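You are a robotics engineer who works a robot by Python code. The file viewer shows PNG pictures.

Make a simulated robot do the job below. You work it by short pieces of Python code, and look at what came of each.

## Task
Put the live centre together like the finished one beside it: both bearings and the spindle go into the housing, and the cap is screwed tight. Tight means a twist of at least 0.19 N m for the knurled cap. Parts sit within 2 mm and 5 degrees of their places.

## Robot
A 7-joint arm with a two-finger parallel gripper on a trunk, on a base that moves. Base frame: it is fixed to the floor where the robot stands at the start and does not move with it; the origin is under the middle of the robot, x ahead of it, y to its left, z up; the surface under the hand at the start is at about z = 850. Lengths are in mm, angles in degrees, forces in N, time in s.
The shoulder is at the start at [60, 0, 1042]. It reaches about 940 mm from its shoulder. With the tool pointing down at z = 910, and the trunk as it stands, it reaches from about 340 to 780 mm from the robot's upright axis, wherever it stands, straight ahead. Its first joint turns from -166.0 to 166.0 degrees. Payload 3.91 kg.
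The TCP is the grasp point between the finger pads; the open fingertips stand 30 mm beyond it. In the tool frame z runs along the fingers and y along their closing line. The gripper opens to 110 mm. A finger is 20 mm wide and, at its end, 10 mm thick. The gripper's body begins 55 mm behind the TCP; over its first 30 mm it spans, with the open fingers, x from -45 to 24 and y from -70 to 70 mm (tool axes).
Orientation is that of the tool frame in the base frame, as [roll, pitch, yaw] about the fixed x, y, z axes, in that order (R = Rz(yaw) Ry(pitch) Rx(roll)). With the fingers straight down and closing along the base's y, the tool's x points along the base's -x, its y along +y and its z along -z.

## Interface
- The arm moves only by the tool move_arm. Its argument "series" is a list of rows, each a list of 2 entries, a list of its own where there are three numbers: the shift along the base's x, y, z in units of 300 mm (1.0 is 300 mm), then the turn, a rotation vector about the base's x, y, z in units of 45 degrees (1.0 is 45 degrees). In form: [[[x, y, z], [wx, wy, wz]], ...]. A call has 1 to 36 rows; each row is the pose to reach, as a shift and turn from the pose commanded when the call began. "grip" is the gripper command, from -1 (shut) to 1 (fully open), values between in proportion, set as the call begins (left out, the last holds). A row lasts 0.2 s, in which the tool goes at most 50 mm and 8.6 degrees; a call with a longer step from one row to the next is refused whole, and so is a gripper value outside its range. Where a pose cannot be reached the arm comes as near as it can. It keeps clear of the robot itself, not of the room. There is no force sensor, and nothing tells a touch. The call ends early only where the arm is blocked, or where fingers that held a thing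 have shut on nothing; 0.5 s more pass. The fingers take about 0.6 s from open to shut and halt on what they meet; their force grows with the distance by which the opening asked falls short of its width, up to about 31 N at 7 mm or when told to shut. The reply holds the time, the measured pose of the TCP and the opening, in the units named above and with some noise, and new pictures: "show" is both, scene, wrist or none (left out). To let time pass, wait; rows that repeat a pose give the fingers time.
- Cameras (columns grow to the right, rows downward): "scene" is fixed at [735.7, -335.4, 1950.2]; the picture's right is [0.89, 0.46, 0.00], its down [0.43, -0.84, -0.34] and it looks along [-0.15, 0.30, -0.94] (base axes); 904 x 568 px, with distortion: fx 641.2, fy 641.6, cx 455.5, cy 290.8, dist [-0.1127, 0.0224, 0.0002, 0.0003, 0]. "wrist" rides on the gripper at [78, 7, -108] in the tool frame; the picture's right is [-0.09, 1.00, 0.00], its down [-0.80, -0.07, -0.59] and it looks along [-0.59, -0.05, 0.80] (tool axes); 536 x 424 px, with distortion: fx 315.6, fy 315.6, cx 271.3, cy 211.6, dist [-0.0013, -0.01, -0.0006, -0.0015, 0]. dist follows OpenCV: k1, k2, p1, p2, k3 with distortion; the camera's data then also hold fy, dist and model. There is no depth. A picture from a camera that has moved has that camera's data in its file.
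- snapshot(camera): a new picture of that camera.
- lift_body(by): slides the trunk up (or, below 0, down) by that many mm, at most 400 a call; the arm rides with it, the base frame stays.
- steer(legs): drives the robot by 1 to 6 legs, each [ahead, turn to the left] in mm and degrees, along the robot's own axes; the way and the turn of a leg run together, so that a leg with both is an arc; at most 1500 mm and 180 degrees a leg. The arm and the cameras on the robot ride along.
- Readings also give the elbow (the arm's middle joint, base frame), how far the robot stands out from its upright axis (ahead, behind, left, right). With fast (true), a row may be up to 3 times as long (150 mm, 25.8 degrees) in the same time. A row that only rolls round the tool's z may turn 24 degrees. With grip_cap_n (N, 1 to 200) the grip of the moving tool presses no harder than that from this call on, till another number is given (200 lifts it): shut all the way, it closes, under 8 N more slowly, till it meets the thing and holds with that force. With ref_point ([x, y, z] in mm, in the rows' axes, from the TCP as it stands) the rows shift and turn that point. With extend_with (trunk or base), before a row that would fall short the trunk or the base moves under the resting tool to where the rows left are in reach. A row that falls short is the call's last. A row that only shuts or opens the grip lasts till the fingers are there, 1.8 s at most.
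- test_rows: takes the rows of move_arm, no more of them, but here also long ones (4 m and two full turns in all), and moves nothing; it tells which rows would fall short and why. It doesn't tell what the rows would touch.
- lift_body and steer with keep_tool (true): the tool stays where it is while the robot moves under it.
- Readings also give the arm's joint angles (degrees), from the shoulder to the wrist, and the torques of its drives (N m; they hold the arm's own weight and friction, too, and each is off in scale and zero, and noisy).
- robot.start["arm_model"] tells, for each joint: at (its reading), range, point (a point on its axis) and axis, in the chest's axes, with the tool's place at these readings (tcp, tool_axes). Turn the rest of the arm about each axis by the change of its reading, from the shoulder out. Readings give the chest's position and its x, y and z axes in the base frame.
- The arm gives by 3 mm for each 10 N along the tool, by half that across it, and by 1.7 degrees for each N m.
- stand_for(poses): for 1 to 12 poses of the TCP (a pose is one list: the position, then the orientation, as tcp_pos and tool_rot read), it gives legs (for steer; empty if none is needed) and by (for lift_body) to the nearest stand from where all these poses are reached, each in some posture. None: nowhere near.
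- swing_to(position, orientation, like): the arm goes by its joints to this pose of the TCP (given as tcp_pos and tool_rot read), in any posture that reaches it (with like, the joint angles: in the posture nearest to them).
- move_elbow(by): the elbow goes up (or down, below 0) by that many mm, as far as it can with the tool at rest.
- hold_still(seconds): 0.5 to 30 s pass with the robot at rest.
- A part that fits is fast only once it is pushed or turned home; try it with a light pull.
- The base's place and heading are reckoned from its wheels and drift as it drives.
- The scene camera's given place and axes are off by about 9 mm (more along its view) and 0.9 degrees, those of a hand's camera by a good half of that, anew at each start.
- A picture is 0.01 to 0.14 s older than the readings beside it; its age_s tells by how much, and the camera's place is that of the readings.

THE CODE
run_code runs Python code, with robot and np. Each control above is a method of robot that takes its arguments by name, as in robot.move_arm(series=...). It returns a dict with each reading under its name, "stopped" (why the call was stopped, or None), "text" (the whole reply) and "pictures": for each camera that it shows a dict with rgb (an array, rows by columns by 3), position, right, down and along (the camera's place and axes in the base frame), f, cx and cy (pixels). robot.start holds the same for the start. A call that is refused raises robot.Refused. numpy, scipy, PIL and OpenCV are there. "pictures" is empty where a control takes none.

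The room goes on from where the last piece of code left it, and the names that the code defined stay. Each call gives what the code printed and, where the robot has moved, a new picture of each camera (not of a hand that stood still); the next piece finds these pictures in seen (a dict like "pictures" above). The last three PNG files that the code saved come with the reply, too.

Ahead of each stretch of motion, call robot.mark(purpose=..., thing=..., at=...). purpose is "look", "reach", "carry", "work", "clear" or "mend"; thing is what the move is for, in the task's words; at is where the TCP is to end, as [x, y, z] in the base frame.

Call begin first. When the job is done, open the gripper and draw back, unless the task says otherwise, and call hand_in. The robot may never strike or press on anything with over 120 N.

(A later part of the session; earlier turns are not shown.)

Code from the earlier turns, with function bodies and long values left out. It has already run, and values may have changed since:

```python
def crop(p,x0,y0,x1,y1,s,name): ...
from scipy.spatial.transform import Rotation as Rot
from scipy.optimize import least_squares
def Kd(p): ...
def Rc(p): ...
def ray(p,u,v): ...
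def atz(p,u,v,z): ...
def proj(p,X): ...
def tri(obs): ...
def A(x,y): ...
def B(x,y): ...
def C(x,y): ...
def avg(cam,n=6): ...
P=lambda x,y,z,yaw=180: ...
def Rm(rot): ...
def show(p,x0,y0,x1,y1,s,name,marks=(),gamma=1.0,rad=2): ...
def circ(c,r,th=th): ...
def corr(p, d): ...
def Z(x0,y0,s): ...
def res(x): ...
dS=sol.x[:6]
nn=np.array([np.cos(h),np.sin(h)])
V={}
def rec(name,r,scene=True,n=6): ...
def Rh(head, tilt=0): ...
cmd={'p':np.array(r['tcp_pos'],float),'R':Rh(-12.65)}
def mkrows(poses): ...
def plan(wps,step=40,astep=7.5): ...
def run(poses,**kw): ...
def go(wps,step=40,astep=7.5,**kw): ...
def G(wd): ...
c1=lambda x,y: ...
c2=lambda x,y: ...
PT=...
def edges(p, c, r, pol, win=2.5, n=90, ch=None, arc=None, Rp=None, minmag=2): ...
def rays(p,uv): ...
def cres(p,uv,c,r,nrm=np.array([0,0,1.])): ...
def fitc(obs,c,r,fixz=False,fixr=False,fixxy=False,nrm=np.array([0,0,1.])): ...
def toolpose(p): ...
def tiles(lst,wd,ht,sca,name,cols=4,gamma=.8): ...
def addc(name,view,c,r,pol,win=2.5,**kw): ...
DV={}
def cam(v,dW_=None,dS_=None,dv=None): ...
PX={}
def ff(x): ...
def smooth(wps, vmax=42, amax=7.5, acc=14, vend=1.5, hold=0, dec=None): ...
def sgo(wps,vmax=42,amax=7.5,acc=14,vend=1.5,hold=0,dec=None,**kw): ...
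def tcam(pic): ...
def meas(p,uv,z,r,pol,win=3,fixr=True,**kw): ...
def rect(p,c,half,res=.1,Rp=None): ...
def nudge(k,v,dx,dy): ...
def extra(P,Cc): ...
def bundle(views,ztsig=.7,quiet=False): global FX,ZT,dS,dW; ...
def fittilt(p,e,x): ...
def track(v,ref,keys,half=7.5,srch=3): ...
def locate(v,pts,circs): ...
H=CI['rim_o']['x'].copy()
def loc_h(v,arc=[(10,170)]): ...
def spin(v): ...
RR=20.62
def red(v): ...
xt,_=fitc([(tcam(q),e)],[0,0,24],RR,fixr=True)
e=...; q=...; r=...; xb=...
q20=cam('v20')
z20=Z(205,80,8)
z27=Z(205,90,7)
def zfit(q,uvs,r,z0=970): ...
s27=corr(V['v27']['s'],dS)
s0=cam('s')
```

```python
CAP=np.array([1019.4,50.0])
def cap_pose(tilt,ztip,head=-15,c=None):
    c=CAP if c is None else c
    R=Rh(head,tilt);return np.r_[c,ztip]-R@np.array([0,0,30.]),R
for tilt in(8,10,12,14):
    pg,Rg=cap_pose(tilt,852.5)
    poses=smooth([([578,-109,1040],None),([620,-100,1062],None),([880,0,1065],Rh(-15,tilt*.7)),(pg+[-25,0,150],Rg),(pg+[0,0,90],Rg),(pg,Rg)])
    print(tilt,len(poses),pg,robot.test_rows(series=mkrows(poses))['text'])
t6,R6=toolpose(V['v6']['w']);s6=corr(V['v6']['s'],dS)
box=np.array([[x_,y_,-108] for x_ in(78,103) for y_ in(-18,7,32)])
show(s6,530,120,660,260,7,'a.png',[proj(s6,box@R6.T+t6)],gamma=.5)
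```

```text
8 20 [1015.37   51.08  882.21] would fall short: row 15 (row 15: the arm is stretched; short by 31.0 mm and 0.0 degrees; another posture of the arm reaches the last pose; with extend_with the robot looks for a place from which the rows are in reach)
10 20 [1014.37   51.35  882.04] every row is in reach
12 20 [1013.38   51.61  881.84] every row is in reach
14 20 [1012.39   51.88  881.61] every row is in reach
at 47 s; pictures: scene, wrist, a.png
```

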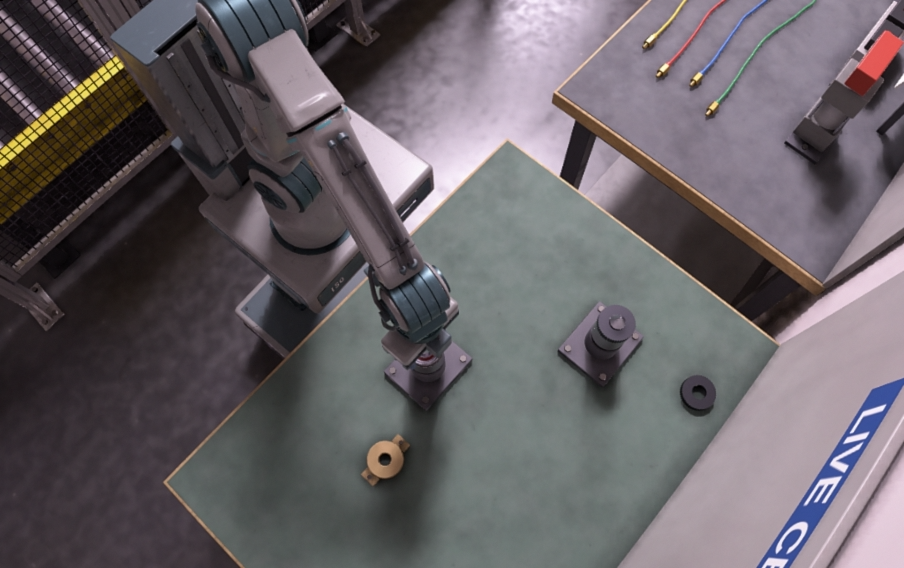

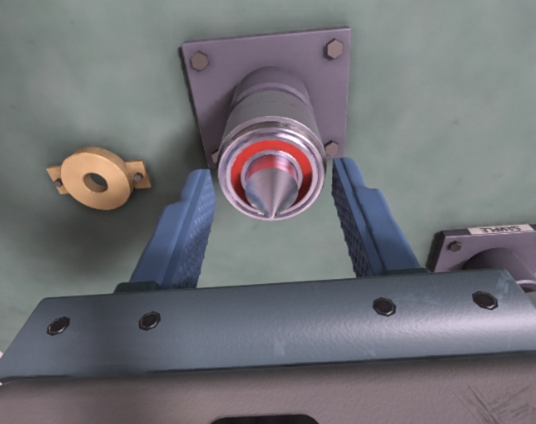

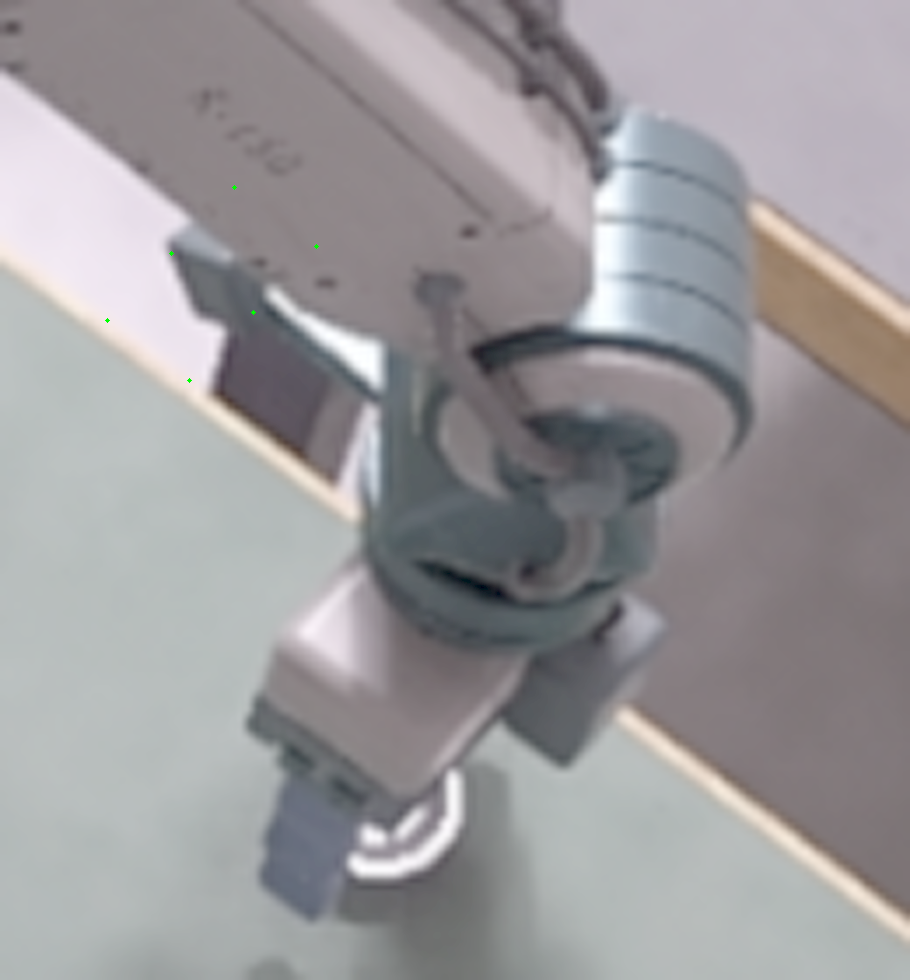

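```python
TILT=13
pg,Rg=cap_pose(TILT,852.5)
robot.mark(purpose='reach',thing='knurled cap',at=pg.tolist())
poses=smooth([([578,-109,1038],None),([620,-100,1062],None),([870,-3,1063],Rh(-15,TILT*.8)),([915,18,1045],Rg),([975,42,990],Rg),(pg+[-4,0,55],Rg),(pg+[0,0,28],Rg)],vmax=40,acc=12,dec=6,vend=1)
print(len(poses),robot.test_rows(series=mkrows(poses))['text'])
r=run(poses,grip=G(84))
rec('v28',r)
q=cam('v28');print(V['v28']['tp'][0])
show(q,170,80,380,260,6,'a.png',[proj(q,circ([*CAP,858.5],31))],rad=1,gamma=.6)
```

```text
20 every row is in reach
t 51.1 cmd [1012.88   51.75  909.73] tcp [1014.2, 52.2, 907.4] [-179.9, 13.1, 165.1] w 83.9 
  q [-17.9, 66.0, -12.0, 39.9, 8.1, 62.1, 13.5] 
  tau [0.39, -27.0, -1.29, -7.57, 0.01, -0.28, 0.05] trunk [-487.0, 123.0]
[1014.52   51.36  907.8 ]
at 51 s; pictures: scene, wrist, a.png
```

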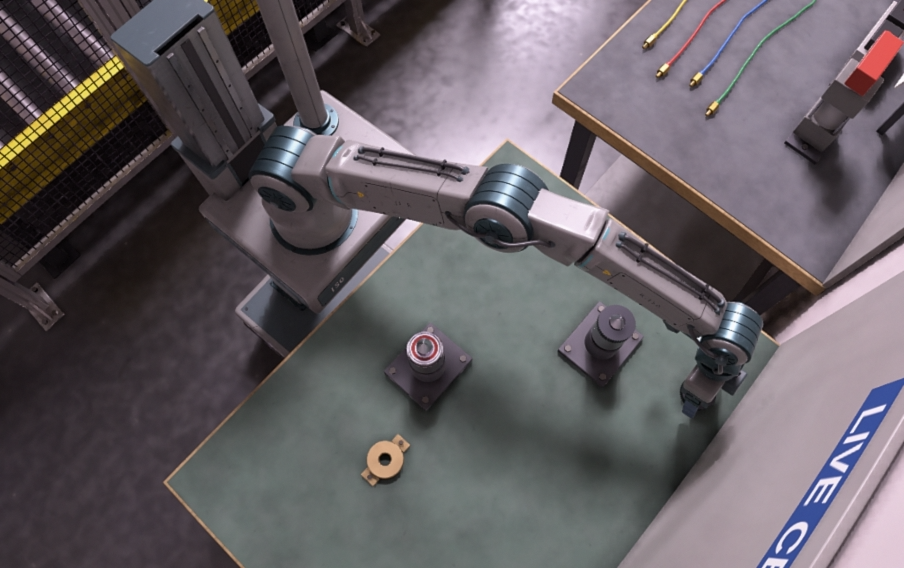

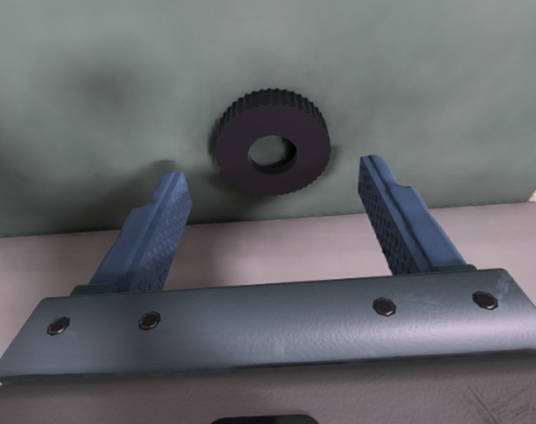

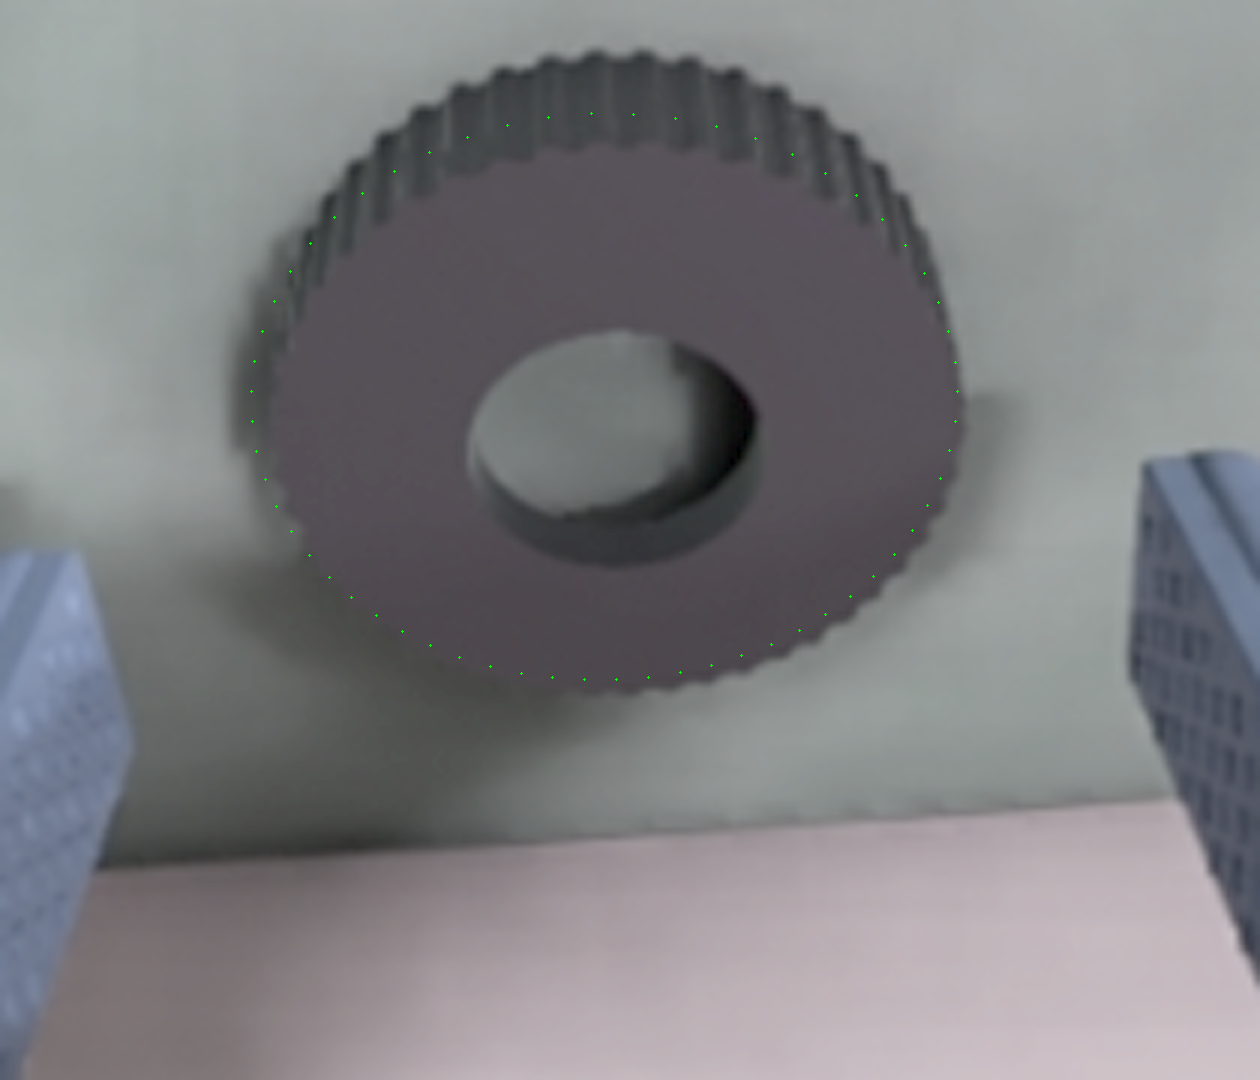

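```python
CH=[1.2,-2.4,1.2]
def capfit(q,c0,zfix=None,R_out=None,arc=None):
    c=np.array(c0,float);ro,ri=30.2,12.8
    for wn in(4,2,1.5):
        eo=edges(q,c,ro,-1,wn,ch=CH,n=240,minmag=.8,arc=arc);ei=edges(q,c,ri,1,wn,ch=CH,n=120,minmag=.8)
        def f(y):
            cc=np.r_[y[:2],y[2]]
            return np.r_[cres(q,eo,cc,y[3]),cres(q,ei,cc,y[4]),(y[2]-zfix)*100 if zfix is not None else (y[3]-R_out)*300]
        so=least_squares(f,np.r_[c,ro,ri],loss='soft_l1',f_scale=.5);c,ro,ri=so.x[:3],so.x[3],so.x[4]
    return c,ro,ri,float(np.sqrt(np.mean(so.fun**2))),eo,ei
c,ro,ri,er,eo,ei=capfit(q,[1021.5,50.5,860],zfix=860);print(c,ro,ri,er,len(eo),len(ei))
eb=edges(q,c-[0,0,12],ro,1,3,n=360,arc=[(30,150)]);print('bottom',fitc([(q,eb)],c-[0,0,12],ro,fixxy=True,fixr=True))
z28=Z(170,80,6)
print('bore low edge',fitc([(q,[z28(615,526),z28(520,505),z28(720,485)])],c-[0,0,5],ri,fixxy=True,fixr=True))
print('wall',[atz(q,*z28(*a),847.7)[:2]@nn for a in[(100,870),(1180,800)]],c[:2]@nn)
print('scene',capfit(s0,[1019.3,50,860],zfix=860)[:4],capfit(s27,[1019.3,50,860],zfix=860)[:4])
show(q,200,80,345,210,8,'a.png',[eo,ei,eb],rad=1,gamma=.6)
w3=cam('v3');z3=Z(290,190,9);SC=(PX['f2']+PX['f3'])/2
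print('sample cap top',fitc([(w3,[z3(600,685),z3(700,687),z3(450,718),z3(350,775)])],np.r_[SC[:2],977],ro,fixxy=True,fixr=True),'bottom',fitc([(w3,[z3(600,566),z3(690,578),z3(450,592),z3(330,655),z3(240,750)])],np.r_[SC[:2],966],ro,fixxy=True,fixr=True),'shoulder',fitc([(w3,[z3(600,547),z3(690,557),z3(500,563)])],np.r_[SC[:2],966],29,fixxy=True,fixr=True))
```

```text
[1020.82   50.53  860.  ] 30.347731957467012 13.190793404105662 0.623125932043744 236 120
bottom (array([1020.82,   50.53,  845.95,   30.35]), 0.48)
bore low edge (array([1020.82,   50.53,  854.22,   13.19]), 0.59)
wall [np.float64(1039.9315548205018), np.float64(1041.8647511068923)] 972.9557684480935
scene (array([1019.82,   51.87,  860.  ]), np.float64(29.937222221156187), np.float64(12.30059325412656), 0.341288976601236) (array([1019.71,   51.84,  860.  ]), np.float64(29.897260811654096), np.float64(12.402947999487635), 0.33638598844906803)
sample cap top (array([833.08,  58.93, 978.6 ,  30.35]), 0.34) bottom (array([833.08,  58.93, 965.7 ,  30.35]), 0.42) shoulder (array([833.08,  58.93, 908.05,  29.  ]), 5.54)
at 51 s; pictures: a.png
```

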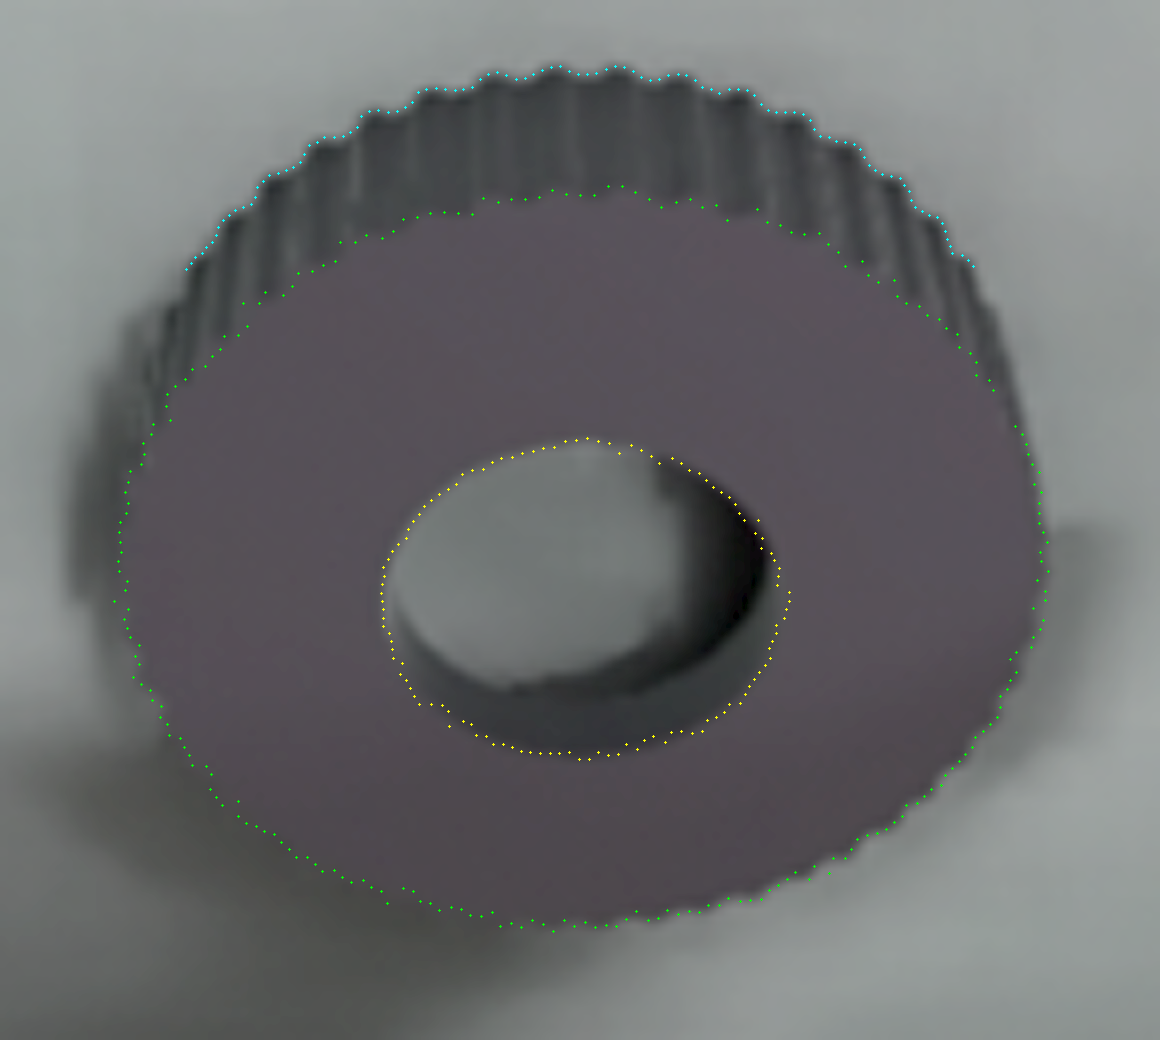

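```python
r=sgo([([1012.0,52.4,883.8],None)],vmax=11,acc=8,vend=.8,grip=G(74))
rec('v29',r,scene=False)
q=cam('v29');t,Rr=V['v29']['tp'];print(t)
c,ro,ri,er,eo,ei=capfit(q,[1019.6,50.8,861.7],R_out=30.0);ct=Rr.T@(c-t);print(c,ro,ri,er,len(eo),'in tool',ct)
if er<1.1 and abs(ct[1])<2.5 and abs(ct[0]+2)<3 and 19<ct[2]<23.5:
    r=run([(cmd['p'],cmd['R'])],grip=-1)
    rec('v30',r,scene=False)
    q=cam('v30');t,Rr=V['v30']['tp'];print(t)
    c,ro,ri,er,eo,ei=capfit(q,c,R_out=30.0);ct=Rr.T@(c-t);print(c,ro,ri,er,len(eo),'in tool',ct)
show(q,185,105,365,255,7,'a.png',[eo,ei],rad=1,gamma=.6)
```

```text
t 52.2 cmd [1012.    52.4  883.8] tcp [1012.3, 52.3, 884.9] [-179.9, 13.1, 165.1] w 73.8 
  q [-18.2, 66.8, -11.8, 42.3, 8.2, 59.0, 13.5] 
  tau [0.64, -27.21, -1.35, -7.51, 0.04, -0.2, 0.01] trunk [-487.0, 123.0]
[1012.96   52.34  883.76]
[1020.01   50.79  861.45] 29.999999999965254 12.973261975175417 0.6936553127424613 238 in tool [-1.95  0.39 23.36]
t 53.1 cmd [1012.    52.4  883.8] tcp [1012.2, 52.4, 884.9] [-179.9, 13.1, 165.1] w 59.3 
  q [-18.2, 66.8, -11.8, 42.3, 8.2, 59.0, 13.5] 
  tau [0.41, -26.24, -1.44, -7.72, -0.01, -0.03, 0.09] trunk [-487.0, 123.0]
[1012.87   52.44  883.77]
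[1020.08   50.22  860.94] 30.000000000067313 13.024762535321583 0.6983117984831541 202 in tool [-2.15 -0.22 23.94]
at 53 s; pictures: scene, wrist, a.png
```

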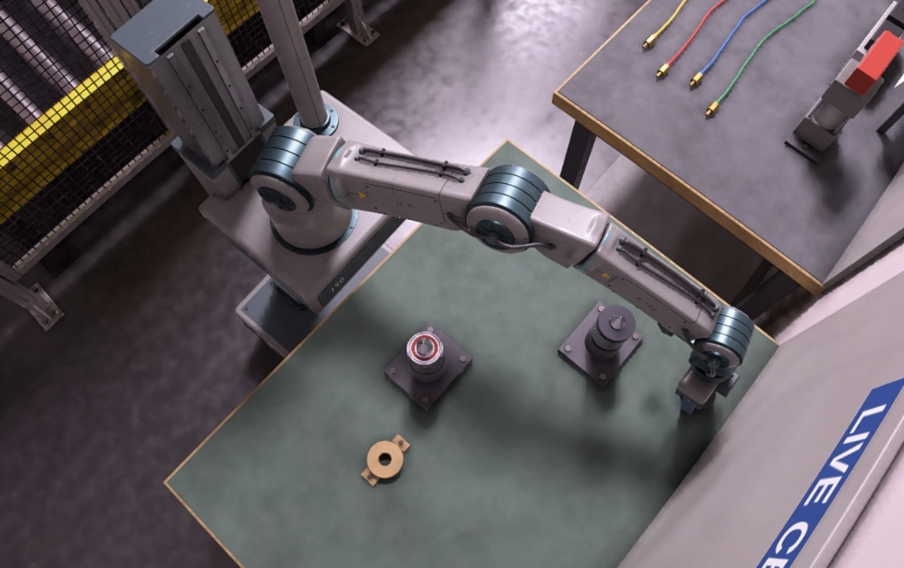

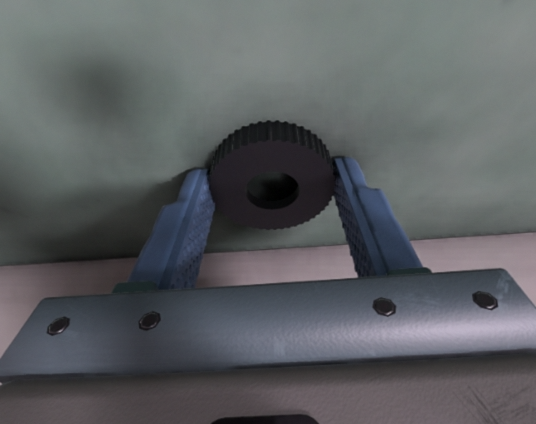

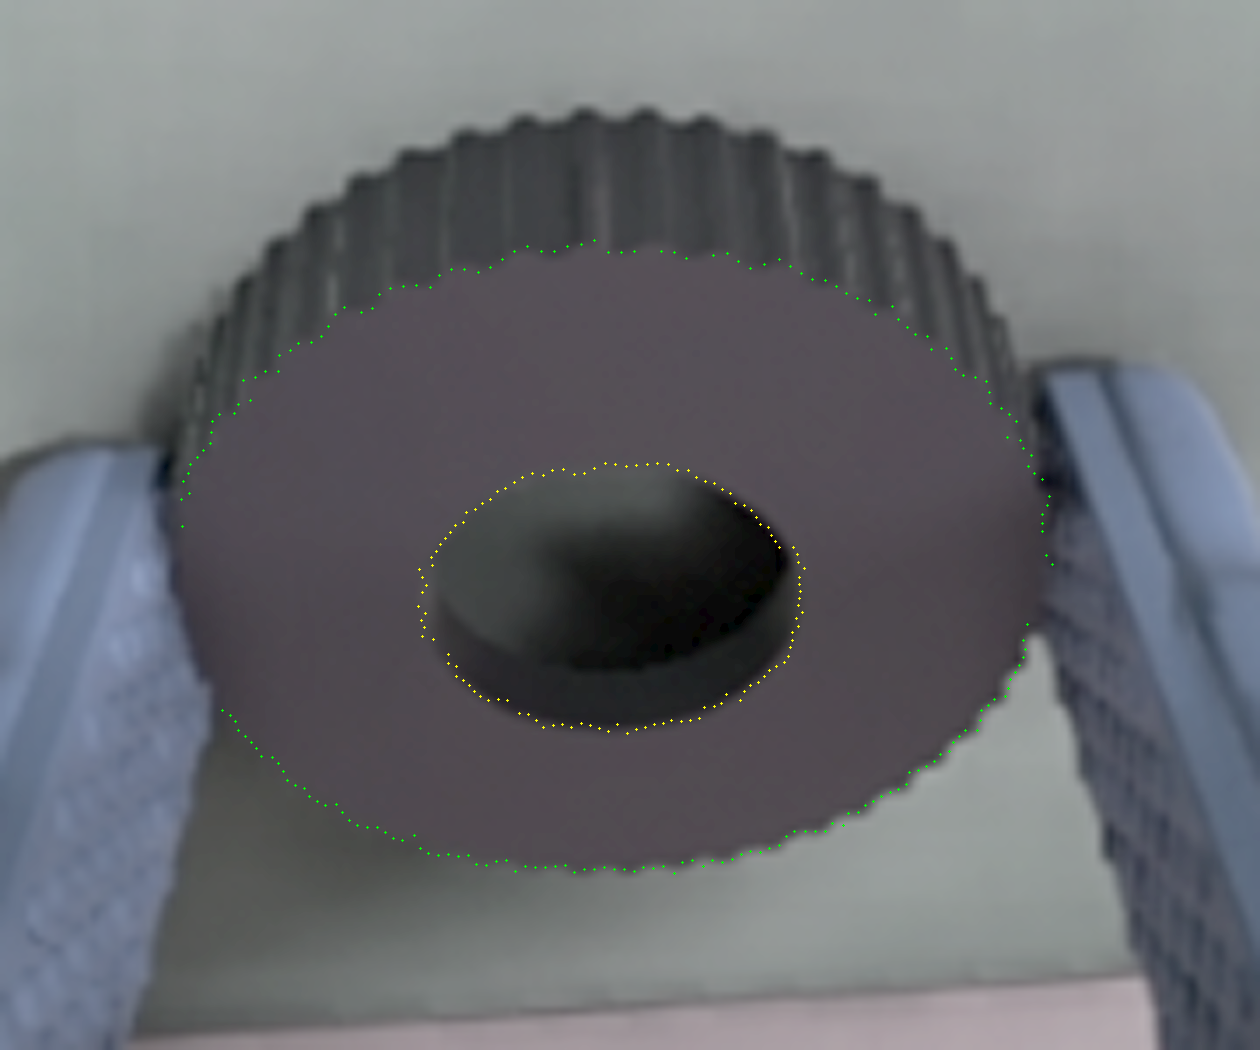

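```python
CT=np.array([-2.0,-0.1,23.5])
def hp(head,ztop,xy=None,tilt=TILT,ct=None):
    R=Rh(head,tilt);xy=H[:2] if xy is None else xy
    return np.r_[xy,ztop]-R@(CT if ct is None else ct),R
for H0 in(115,125,135):
    wp=[(cmd['p']+[0,0,30],Rg),([990,47,985],Rg),([925,22,1062],Rg),([760,-50,1075],Rh(H0*.5-7,TILT)),hp(H0-8,1045,H[:2]+[25,8]),hp(H0,1032),hp(H0,1000),hp(H0,984)]
    wp=[(np.array(a,float),b) for a,b in wp]
    heads=list(range(H0-15,-216,-15))
    tr=robot.test_rows(series=mkrows(wp+[hp(h_,982) for h_ in heads]))
    print(H0,{i+len(wp)+1:h_ for i,h_ in enumerate(heads) if h_<-160},tr['text'])
```

```text
115 {27: -170, 28: -185, 29: -200, 30: -215} every row is in reach
125 {28: -175, 29: -190, 30: -205} every row is in reach
135 {28: -165, 29: -180, 30: -195, 31: -210} every row is in reach
at 53 s; pictures: scene, wrist
```

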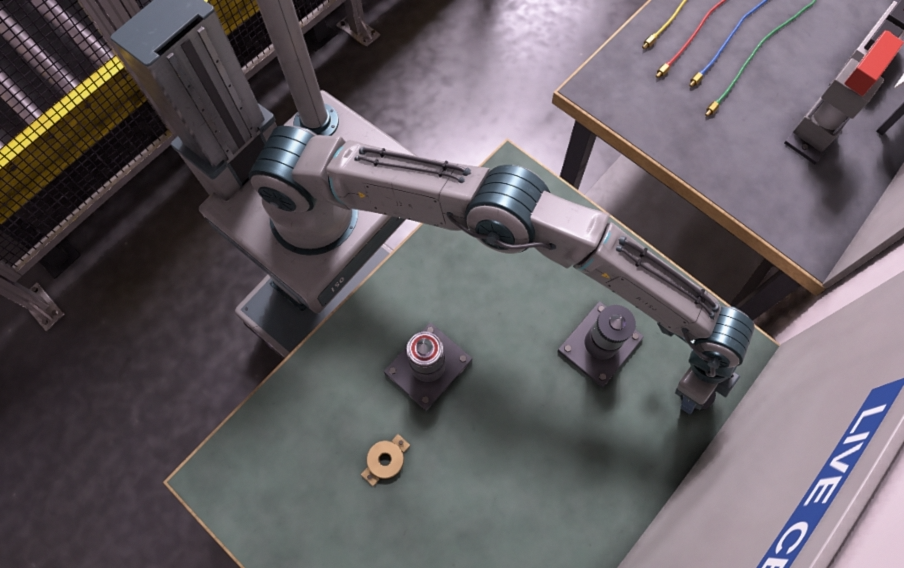

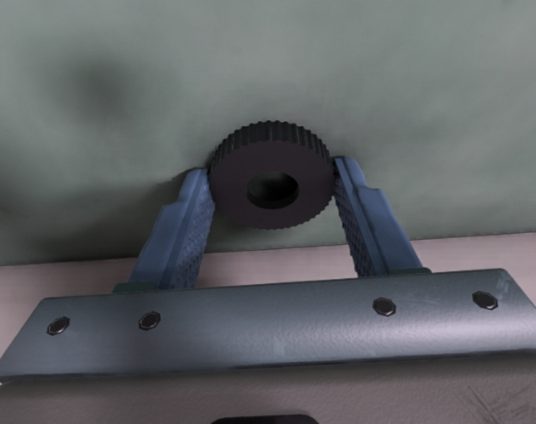

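```python
H0=120
robot.mark(purpose='carry',thing='knurled cap onto the housing',at=hp(H0,983)[0].tolist())
wp=[(cmd['p']+[0,0,30],Rg),([992,47,985],Rg),([955,34,1040],Rg),([915,18,1068],Rh(-11,TILT)),([760,-50,1078],Rh(52,TILT)),hp(H0-9,1048,H[:2]+[25,8]),hp(H0,1035),hp(H0,1010)]
poses=smooth(wp,vmax=40,amax=8.2,acc=12,dec=6,vend=.8);print(len(poses),robot.test_rows(series=mkrows(poses))['text'])
r=run(poses)
rec('v31',r)
q=cam('v31');t,Rr=V['v31']['tp'];print(t)
show(q,120,0,420,250,4.5,'a.png',[proj(q,circ(H[:3],H[3])),proj(q,circ(t+Rr@CT,30)),proj(q,[PX[k] for k in('b1','b2','b3','b4')])],rad=1,gamma=.7)
```

```text
28 every row is in reach
t 58.9 cmd [ 582.45 -115.3  1032.45] tcp [583.9, -115.8, 1033.2] [-179.9, 12.9, -59.9] w 59.3 
  q [25.2, 9.2, 8.1, 117.6, 5.9, 64.6, -152.7] 
  tau [0.87, -12.57, -0.1, -6.76, 0.28, 0.27, -0.01] trunk [-487.0, 123.0]
[ 584.68 -116.67 1033.16]
at 59 s; pictures: scene, wrist, a.png
```

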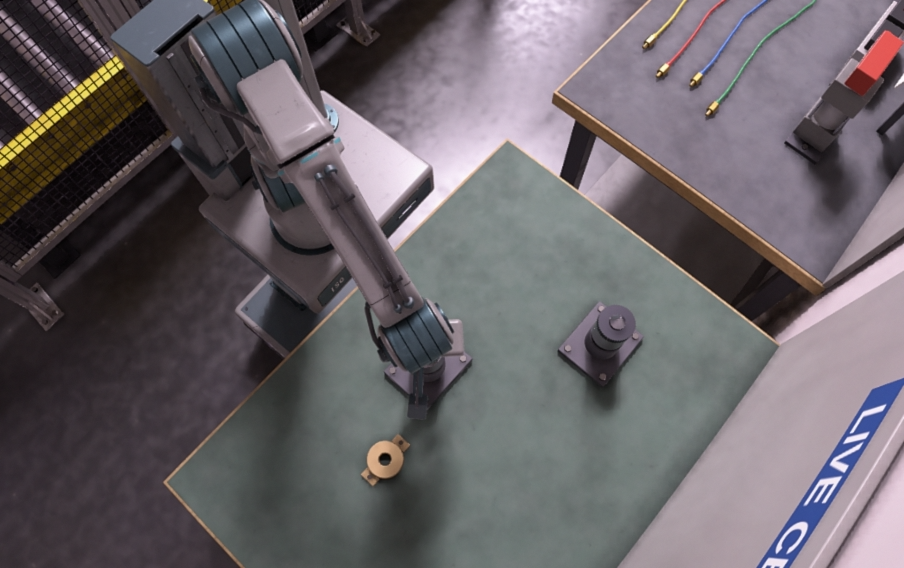

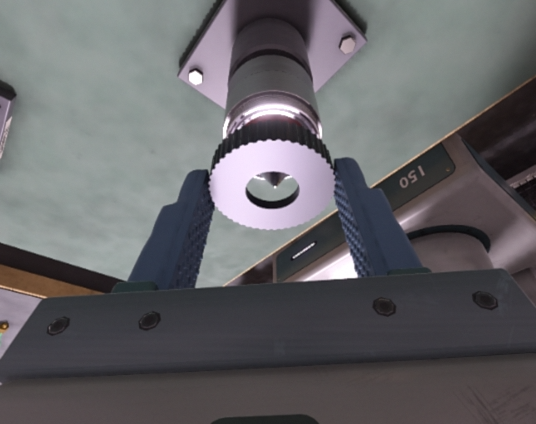

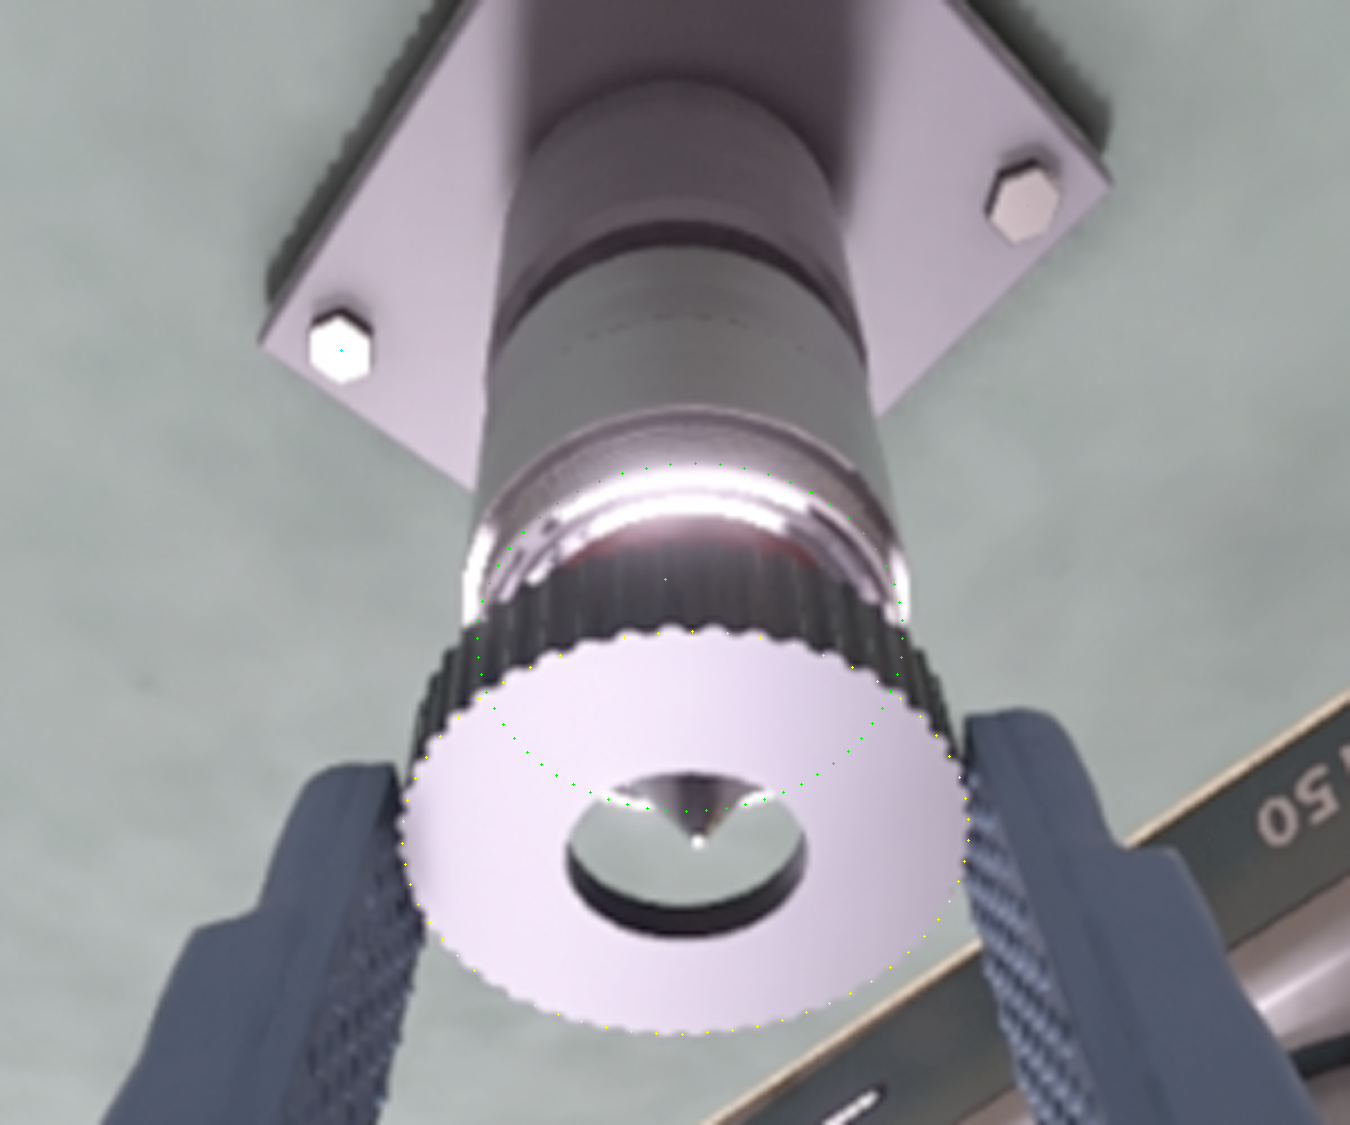

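```python
z31=Z(120,0,4.5)
pts=track('v31','v9',['b1','b4'],half=5.5)
pts={'b4':z31(341,350),'b1':z31(1024,207)}
q=locate('v31',pts,[])
# shoulder edge as a second circle
obs=[]
for v in('v9','v12','v16','v20','v27'):
    qq=cam(v);obs.append((qq,edges(qq,np.r_[H[:2],964.3],29,-1,1.5,arc=[(30,150)])))
SH,er=fitc(obs,np.r_[H[:2],964.3],29,fixxy=True,fixz=True);print(SH,er)
es=edges(q,SH[:3],SH[3],-1,1.5,arc=[(40,140)]);er_=edges(q,H[:3],H[3],-1,1.5,arc=[(60,120),(245,255),(285,293)])
q=locate('v31',pts,[(SH,es),(H,er_)])
def truetool(v):
    t,Rr=V[v]['tp'];d=DV.get(v,np.zeros(6));return t+d[3:],Rot.from_rotvec(np.radians(d[:3])).as_matrix()@Rr
def capfit2(v,ch=None,pol=1,minmag=2):
    q=cam(v);t,Rr=truetool(v);c=t+Rr@CT
    eo=edges(q,c,30,-pol,2.5,ch=ch,n=360,minmag=minmag);ei=edges(q,c,13,pol,2.5,ch=ch,n=120,minmag=minmag)
    def f(y,tl):
        nr=np.array([y[4]*tl,y[5]*tl,1]);nr/=np.linalg.norm(nr)
        return np.r_[cres(q,eo,y[:3],30,nr),cres(q,ei,y[:3],y[3],nr),y[4:]*1e-3]
    for tl in(1,0):
        so=least_squares(f,np.r_[c,13,0,0],args=(tl,),loss='soft_l1',f_scale=.5)
        print('cap',so.x[:4],'tilt',np.degrees(so.x[4:])*tl,'rms',round(np.sqrt(np.mean(so.fun**2)),2),'in tool',Rr.T@(so.x[:3]-t),'offset',H[:2]-so.x[:2])
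    return so.x[:3],eo,ei
cc,eo,ei=capfit2('v31');print('true tcp',truetool('v31')[0],'cmd',cmd['p'])
print('tip',tri([(q,*z31(697,841)),(cam('v20'),*z20(543,790)),(cam('v24'),*z27(464,719)),(cam('v27'),*z27(464,898))]))
show(q,195,80,350,240,7,'a.png',[eo,ei,es,er_],rad=1,gamma=.8)
```

```text
b1 [0.1 0.1] 0.82 | b4 [ 0.  -0.1] 0.71 | 
dv [-0.01 -0.    0.02 -0.12 -0.36  0.44] chi2 1.8
[ 578.92 -108.99  964.3    29.15] 0.43
dv [-0.04 -0.01  0.03 -0.23 -0.11  0.06] chi2 11.8
cap [ 581.22 -110.87 1011.07   12.84] tilt [-0.05  0.07] rms 0.55 in tool [-1.58 -0.12 23.09] offset [-2.3   1.88]
cap [ 581.19 -110.8  1010.99   12.84] tilt [0. 0.] rms 0.55 in tool [-1.64 -0.12 23.19] offset [-2.27  1.81]
true tcp [ 584.46 -116.78 1033.21] cmd [ 582.45 -115.3  1032.45]
tip (array([ 578.8 , -108.95, 1005.27]), [array([-0. ,  0.1]), array([-0.3,  0.1]), array([-0.4,  0.2]), array([ 0.8, -0.4])])
at 59 s; pictures: a.png
```

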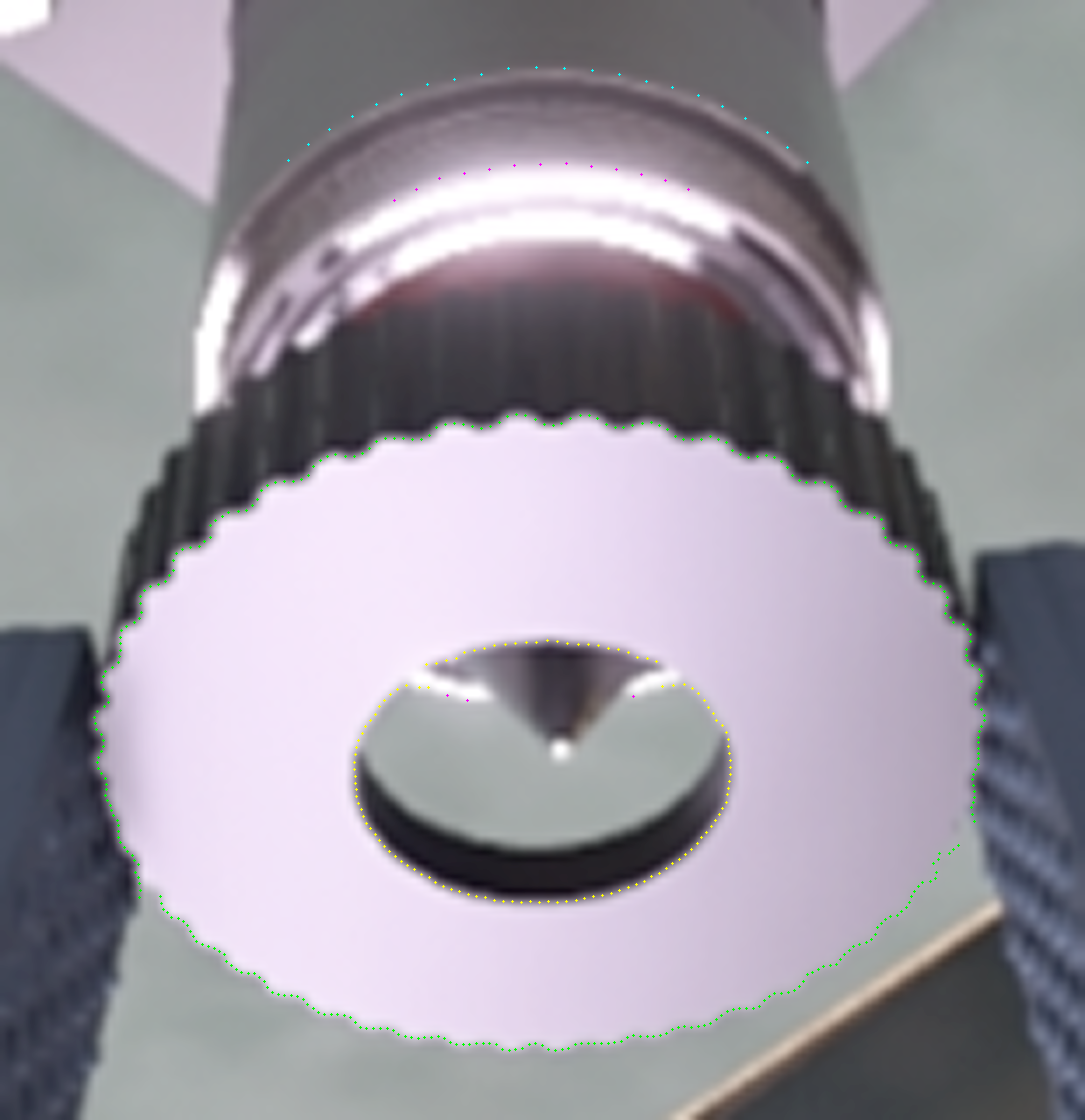

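```python
CT=np.array([-1.75,-0.12,23.3])
r=sgo([(cmd['p']+[-2.0,1.4,-8],None),(cmd['p']+[-2.0,1.4,-21.5],None)],vmax=9,acc=7,vend=.6)
rec('v32',r,scene=False)
PT['b1']['v31']=pts['b1'];PT['b4']['v31']=pts['b4']
def loc_c(v):
    pts=track(v,'v31',['b1','b4'])
    q=locate(v,pts,[])
    es=edges(q,SH[:3],SH[3],-1,1.5,arc=[(40,140)])
    q=locate(v,pts,[(SH,es)]);print('true tcp',truetool(v)[0],'cmd',cmd['p']);return q
q=loc_c('v32');cc,eo,ei=capfit2('v32')
show(q,195,80,350,240,7,'a.png',[proj(q,circ(SH[:3],SH[3])),proj(q,circ(H[:3],H[3])),proj(q,[[578.8,-108.95,1005.27]])],rad=1,gamma=.8)
```

```text
t 60.1 cmd [ 580.45 -113.9  1010.95] tcp [581.9, -114.8, 1011.8] [180.0, 13.0, -59.9] w 59.3 
  q [25.1, 10.7, 8.1, 119.7, 5.9, 61.1, -152.9] 
  tau [0.4, -12.06, 0.19, -7.06, 0.11, 0.18, 0.06] trunk [-487.0, 123.0]
b1 [-0.2  1.3] 0.99 | b4 [-0.7  0.6] 1.0 | 
dv [-0.04 -0.04  0.03  0.43 -1.07  0.53] chi2 6.2
dv [-0.06 -0.06  0.03  0.36 -1.01  0.59] chi2 7.0
true tcp [ 582.08 -114.75 1012.35] cmd [ 580.45 -113.9  1010.95]
cap [ 578.76 -108.73  990.08   12.83] tilt [ 0.05 -0.02] rms 0.54 in tool [-1.69 -0.13 23.25] offset [ 0.16 -0.26]
cap [ 578.77 -108.75  990.11   12.83] tilt [0. 0.] rms 0.54 in tool [-1.67 -0.12 23.21] offset [ 0.15 -0.23]
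at 60 s; pictures: scene, wrist, a.png
```

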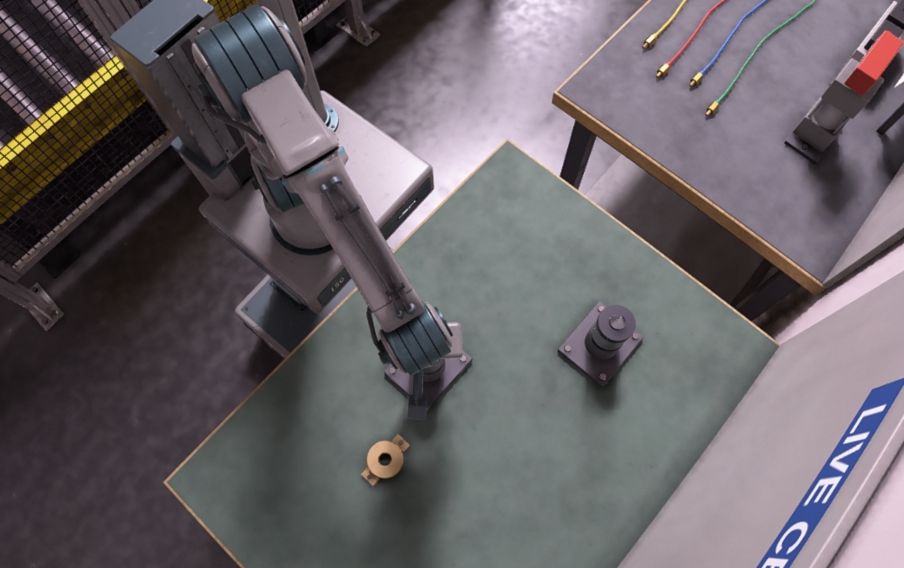

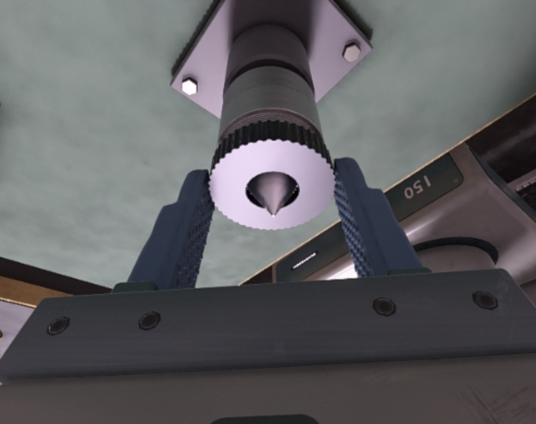

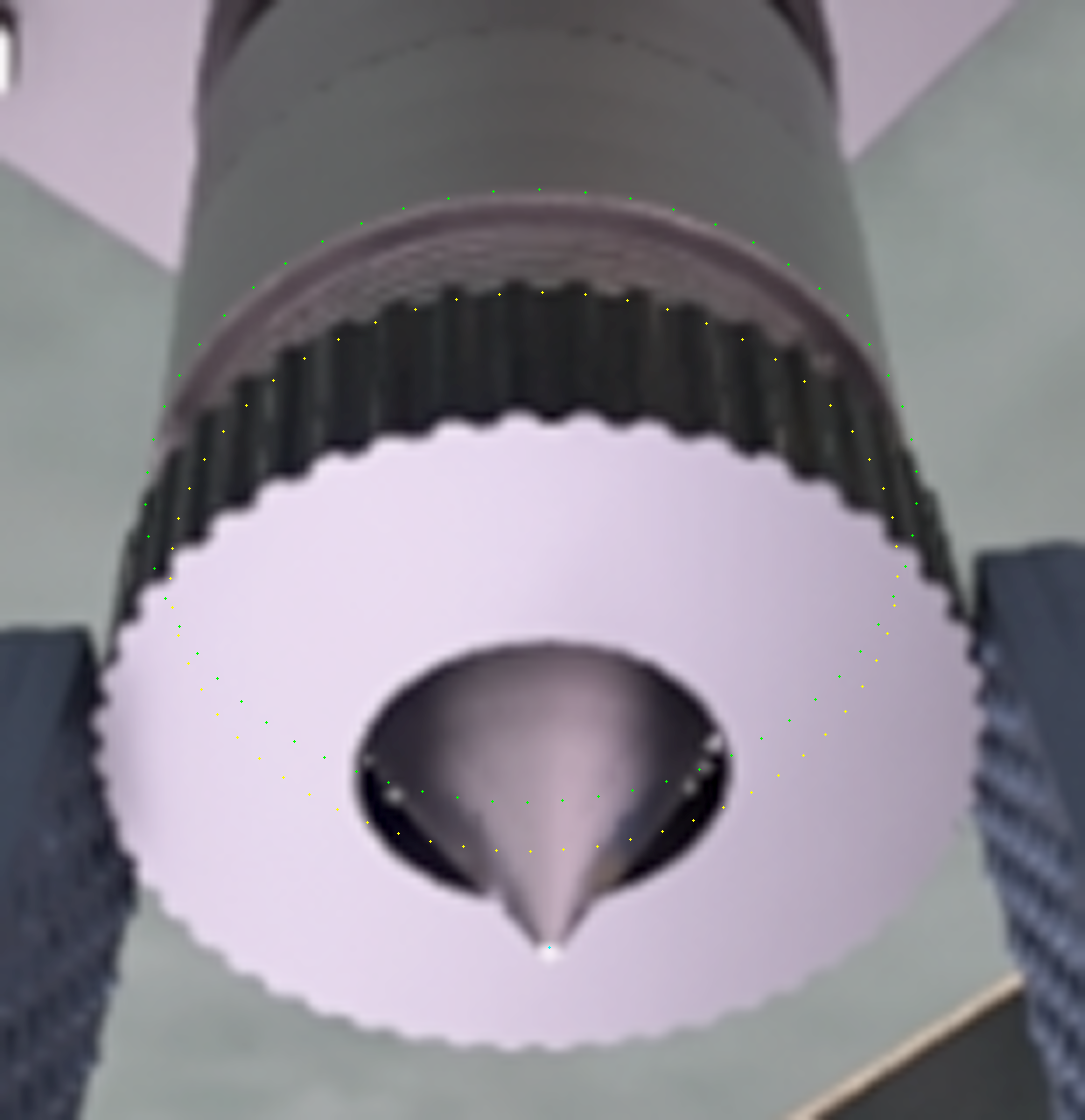

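```python
r=sgo([(cmd['p']+[0.15,-0.25,-8.6],None)],vmax=3,acc=3,vend=.7)
rec('v33',r,scene=False)
q=loc_c('v33');cc,eo,ei=capfit2('v33')
show(q,195,80,350,240,7,'a.png',[proj(q,circ(SH[:3],SH[3])),proj(q,[[578.8,-108.95,1005.27]])],rad=1,gamma=.8)
```

```text
t 61.3 cmd [ 580.6  -114.15 1002.35] tcp [580.1, -113.4, 1005.4] [-179.8, 12.9, -60.0] w 59.3 
  q [25.0, 11.2, 8.1, 120.4, 6.0, 59.8, -153.0] 
  tau [0.37, -9.33, 0.02, -5.12, -0.18, -0.05, 0.12] trunk [-487.0, 123.0]
b1 [-1.4  1.2] 0.99 | b4 [-1.5  0.7] 0.99 | 
dv [-0.03 -0.08  0.03  1.18 -0.91  0.07] chi2 6.8
dv [-0.07 -0.12  0.03  1.02 -0.82  0.21] chi2 8.4
true tcp [ 581.8  -114.12 1005.63] cmd [ 580.6  -114.15 1002.35]
cap [ 578.47 -107.93  983.16   12.96] tilt [ 0.01 -0.16] rms 0.61 in tool [-1.79 -0.14 23.48] offset [ 0.46 -1.06]
cap [ 578.53 -108.05  983.3    12.96] tilt [0. 0.] rms 0.61 in tool [-1.7  -0.14 23.31] offset [ 0.39 -0.94]
at 61 s; pictures: scene, wrist, a.png
```

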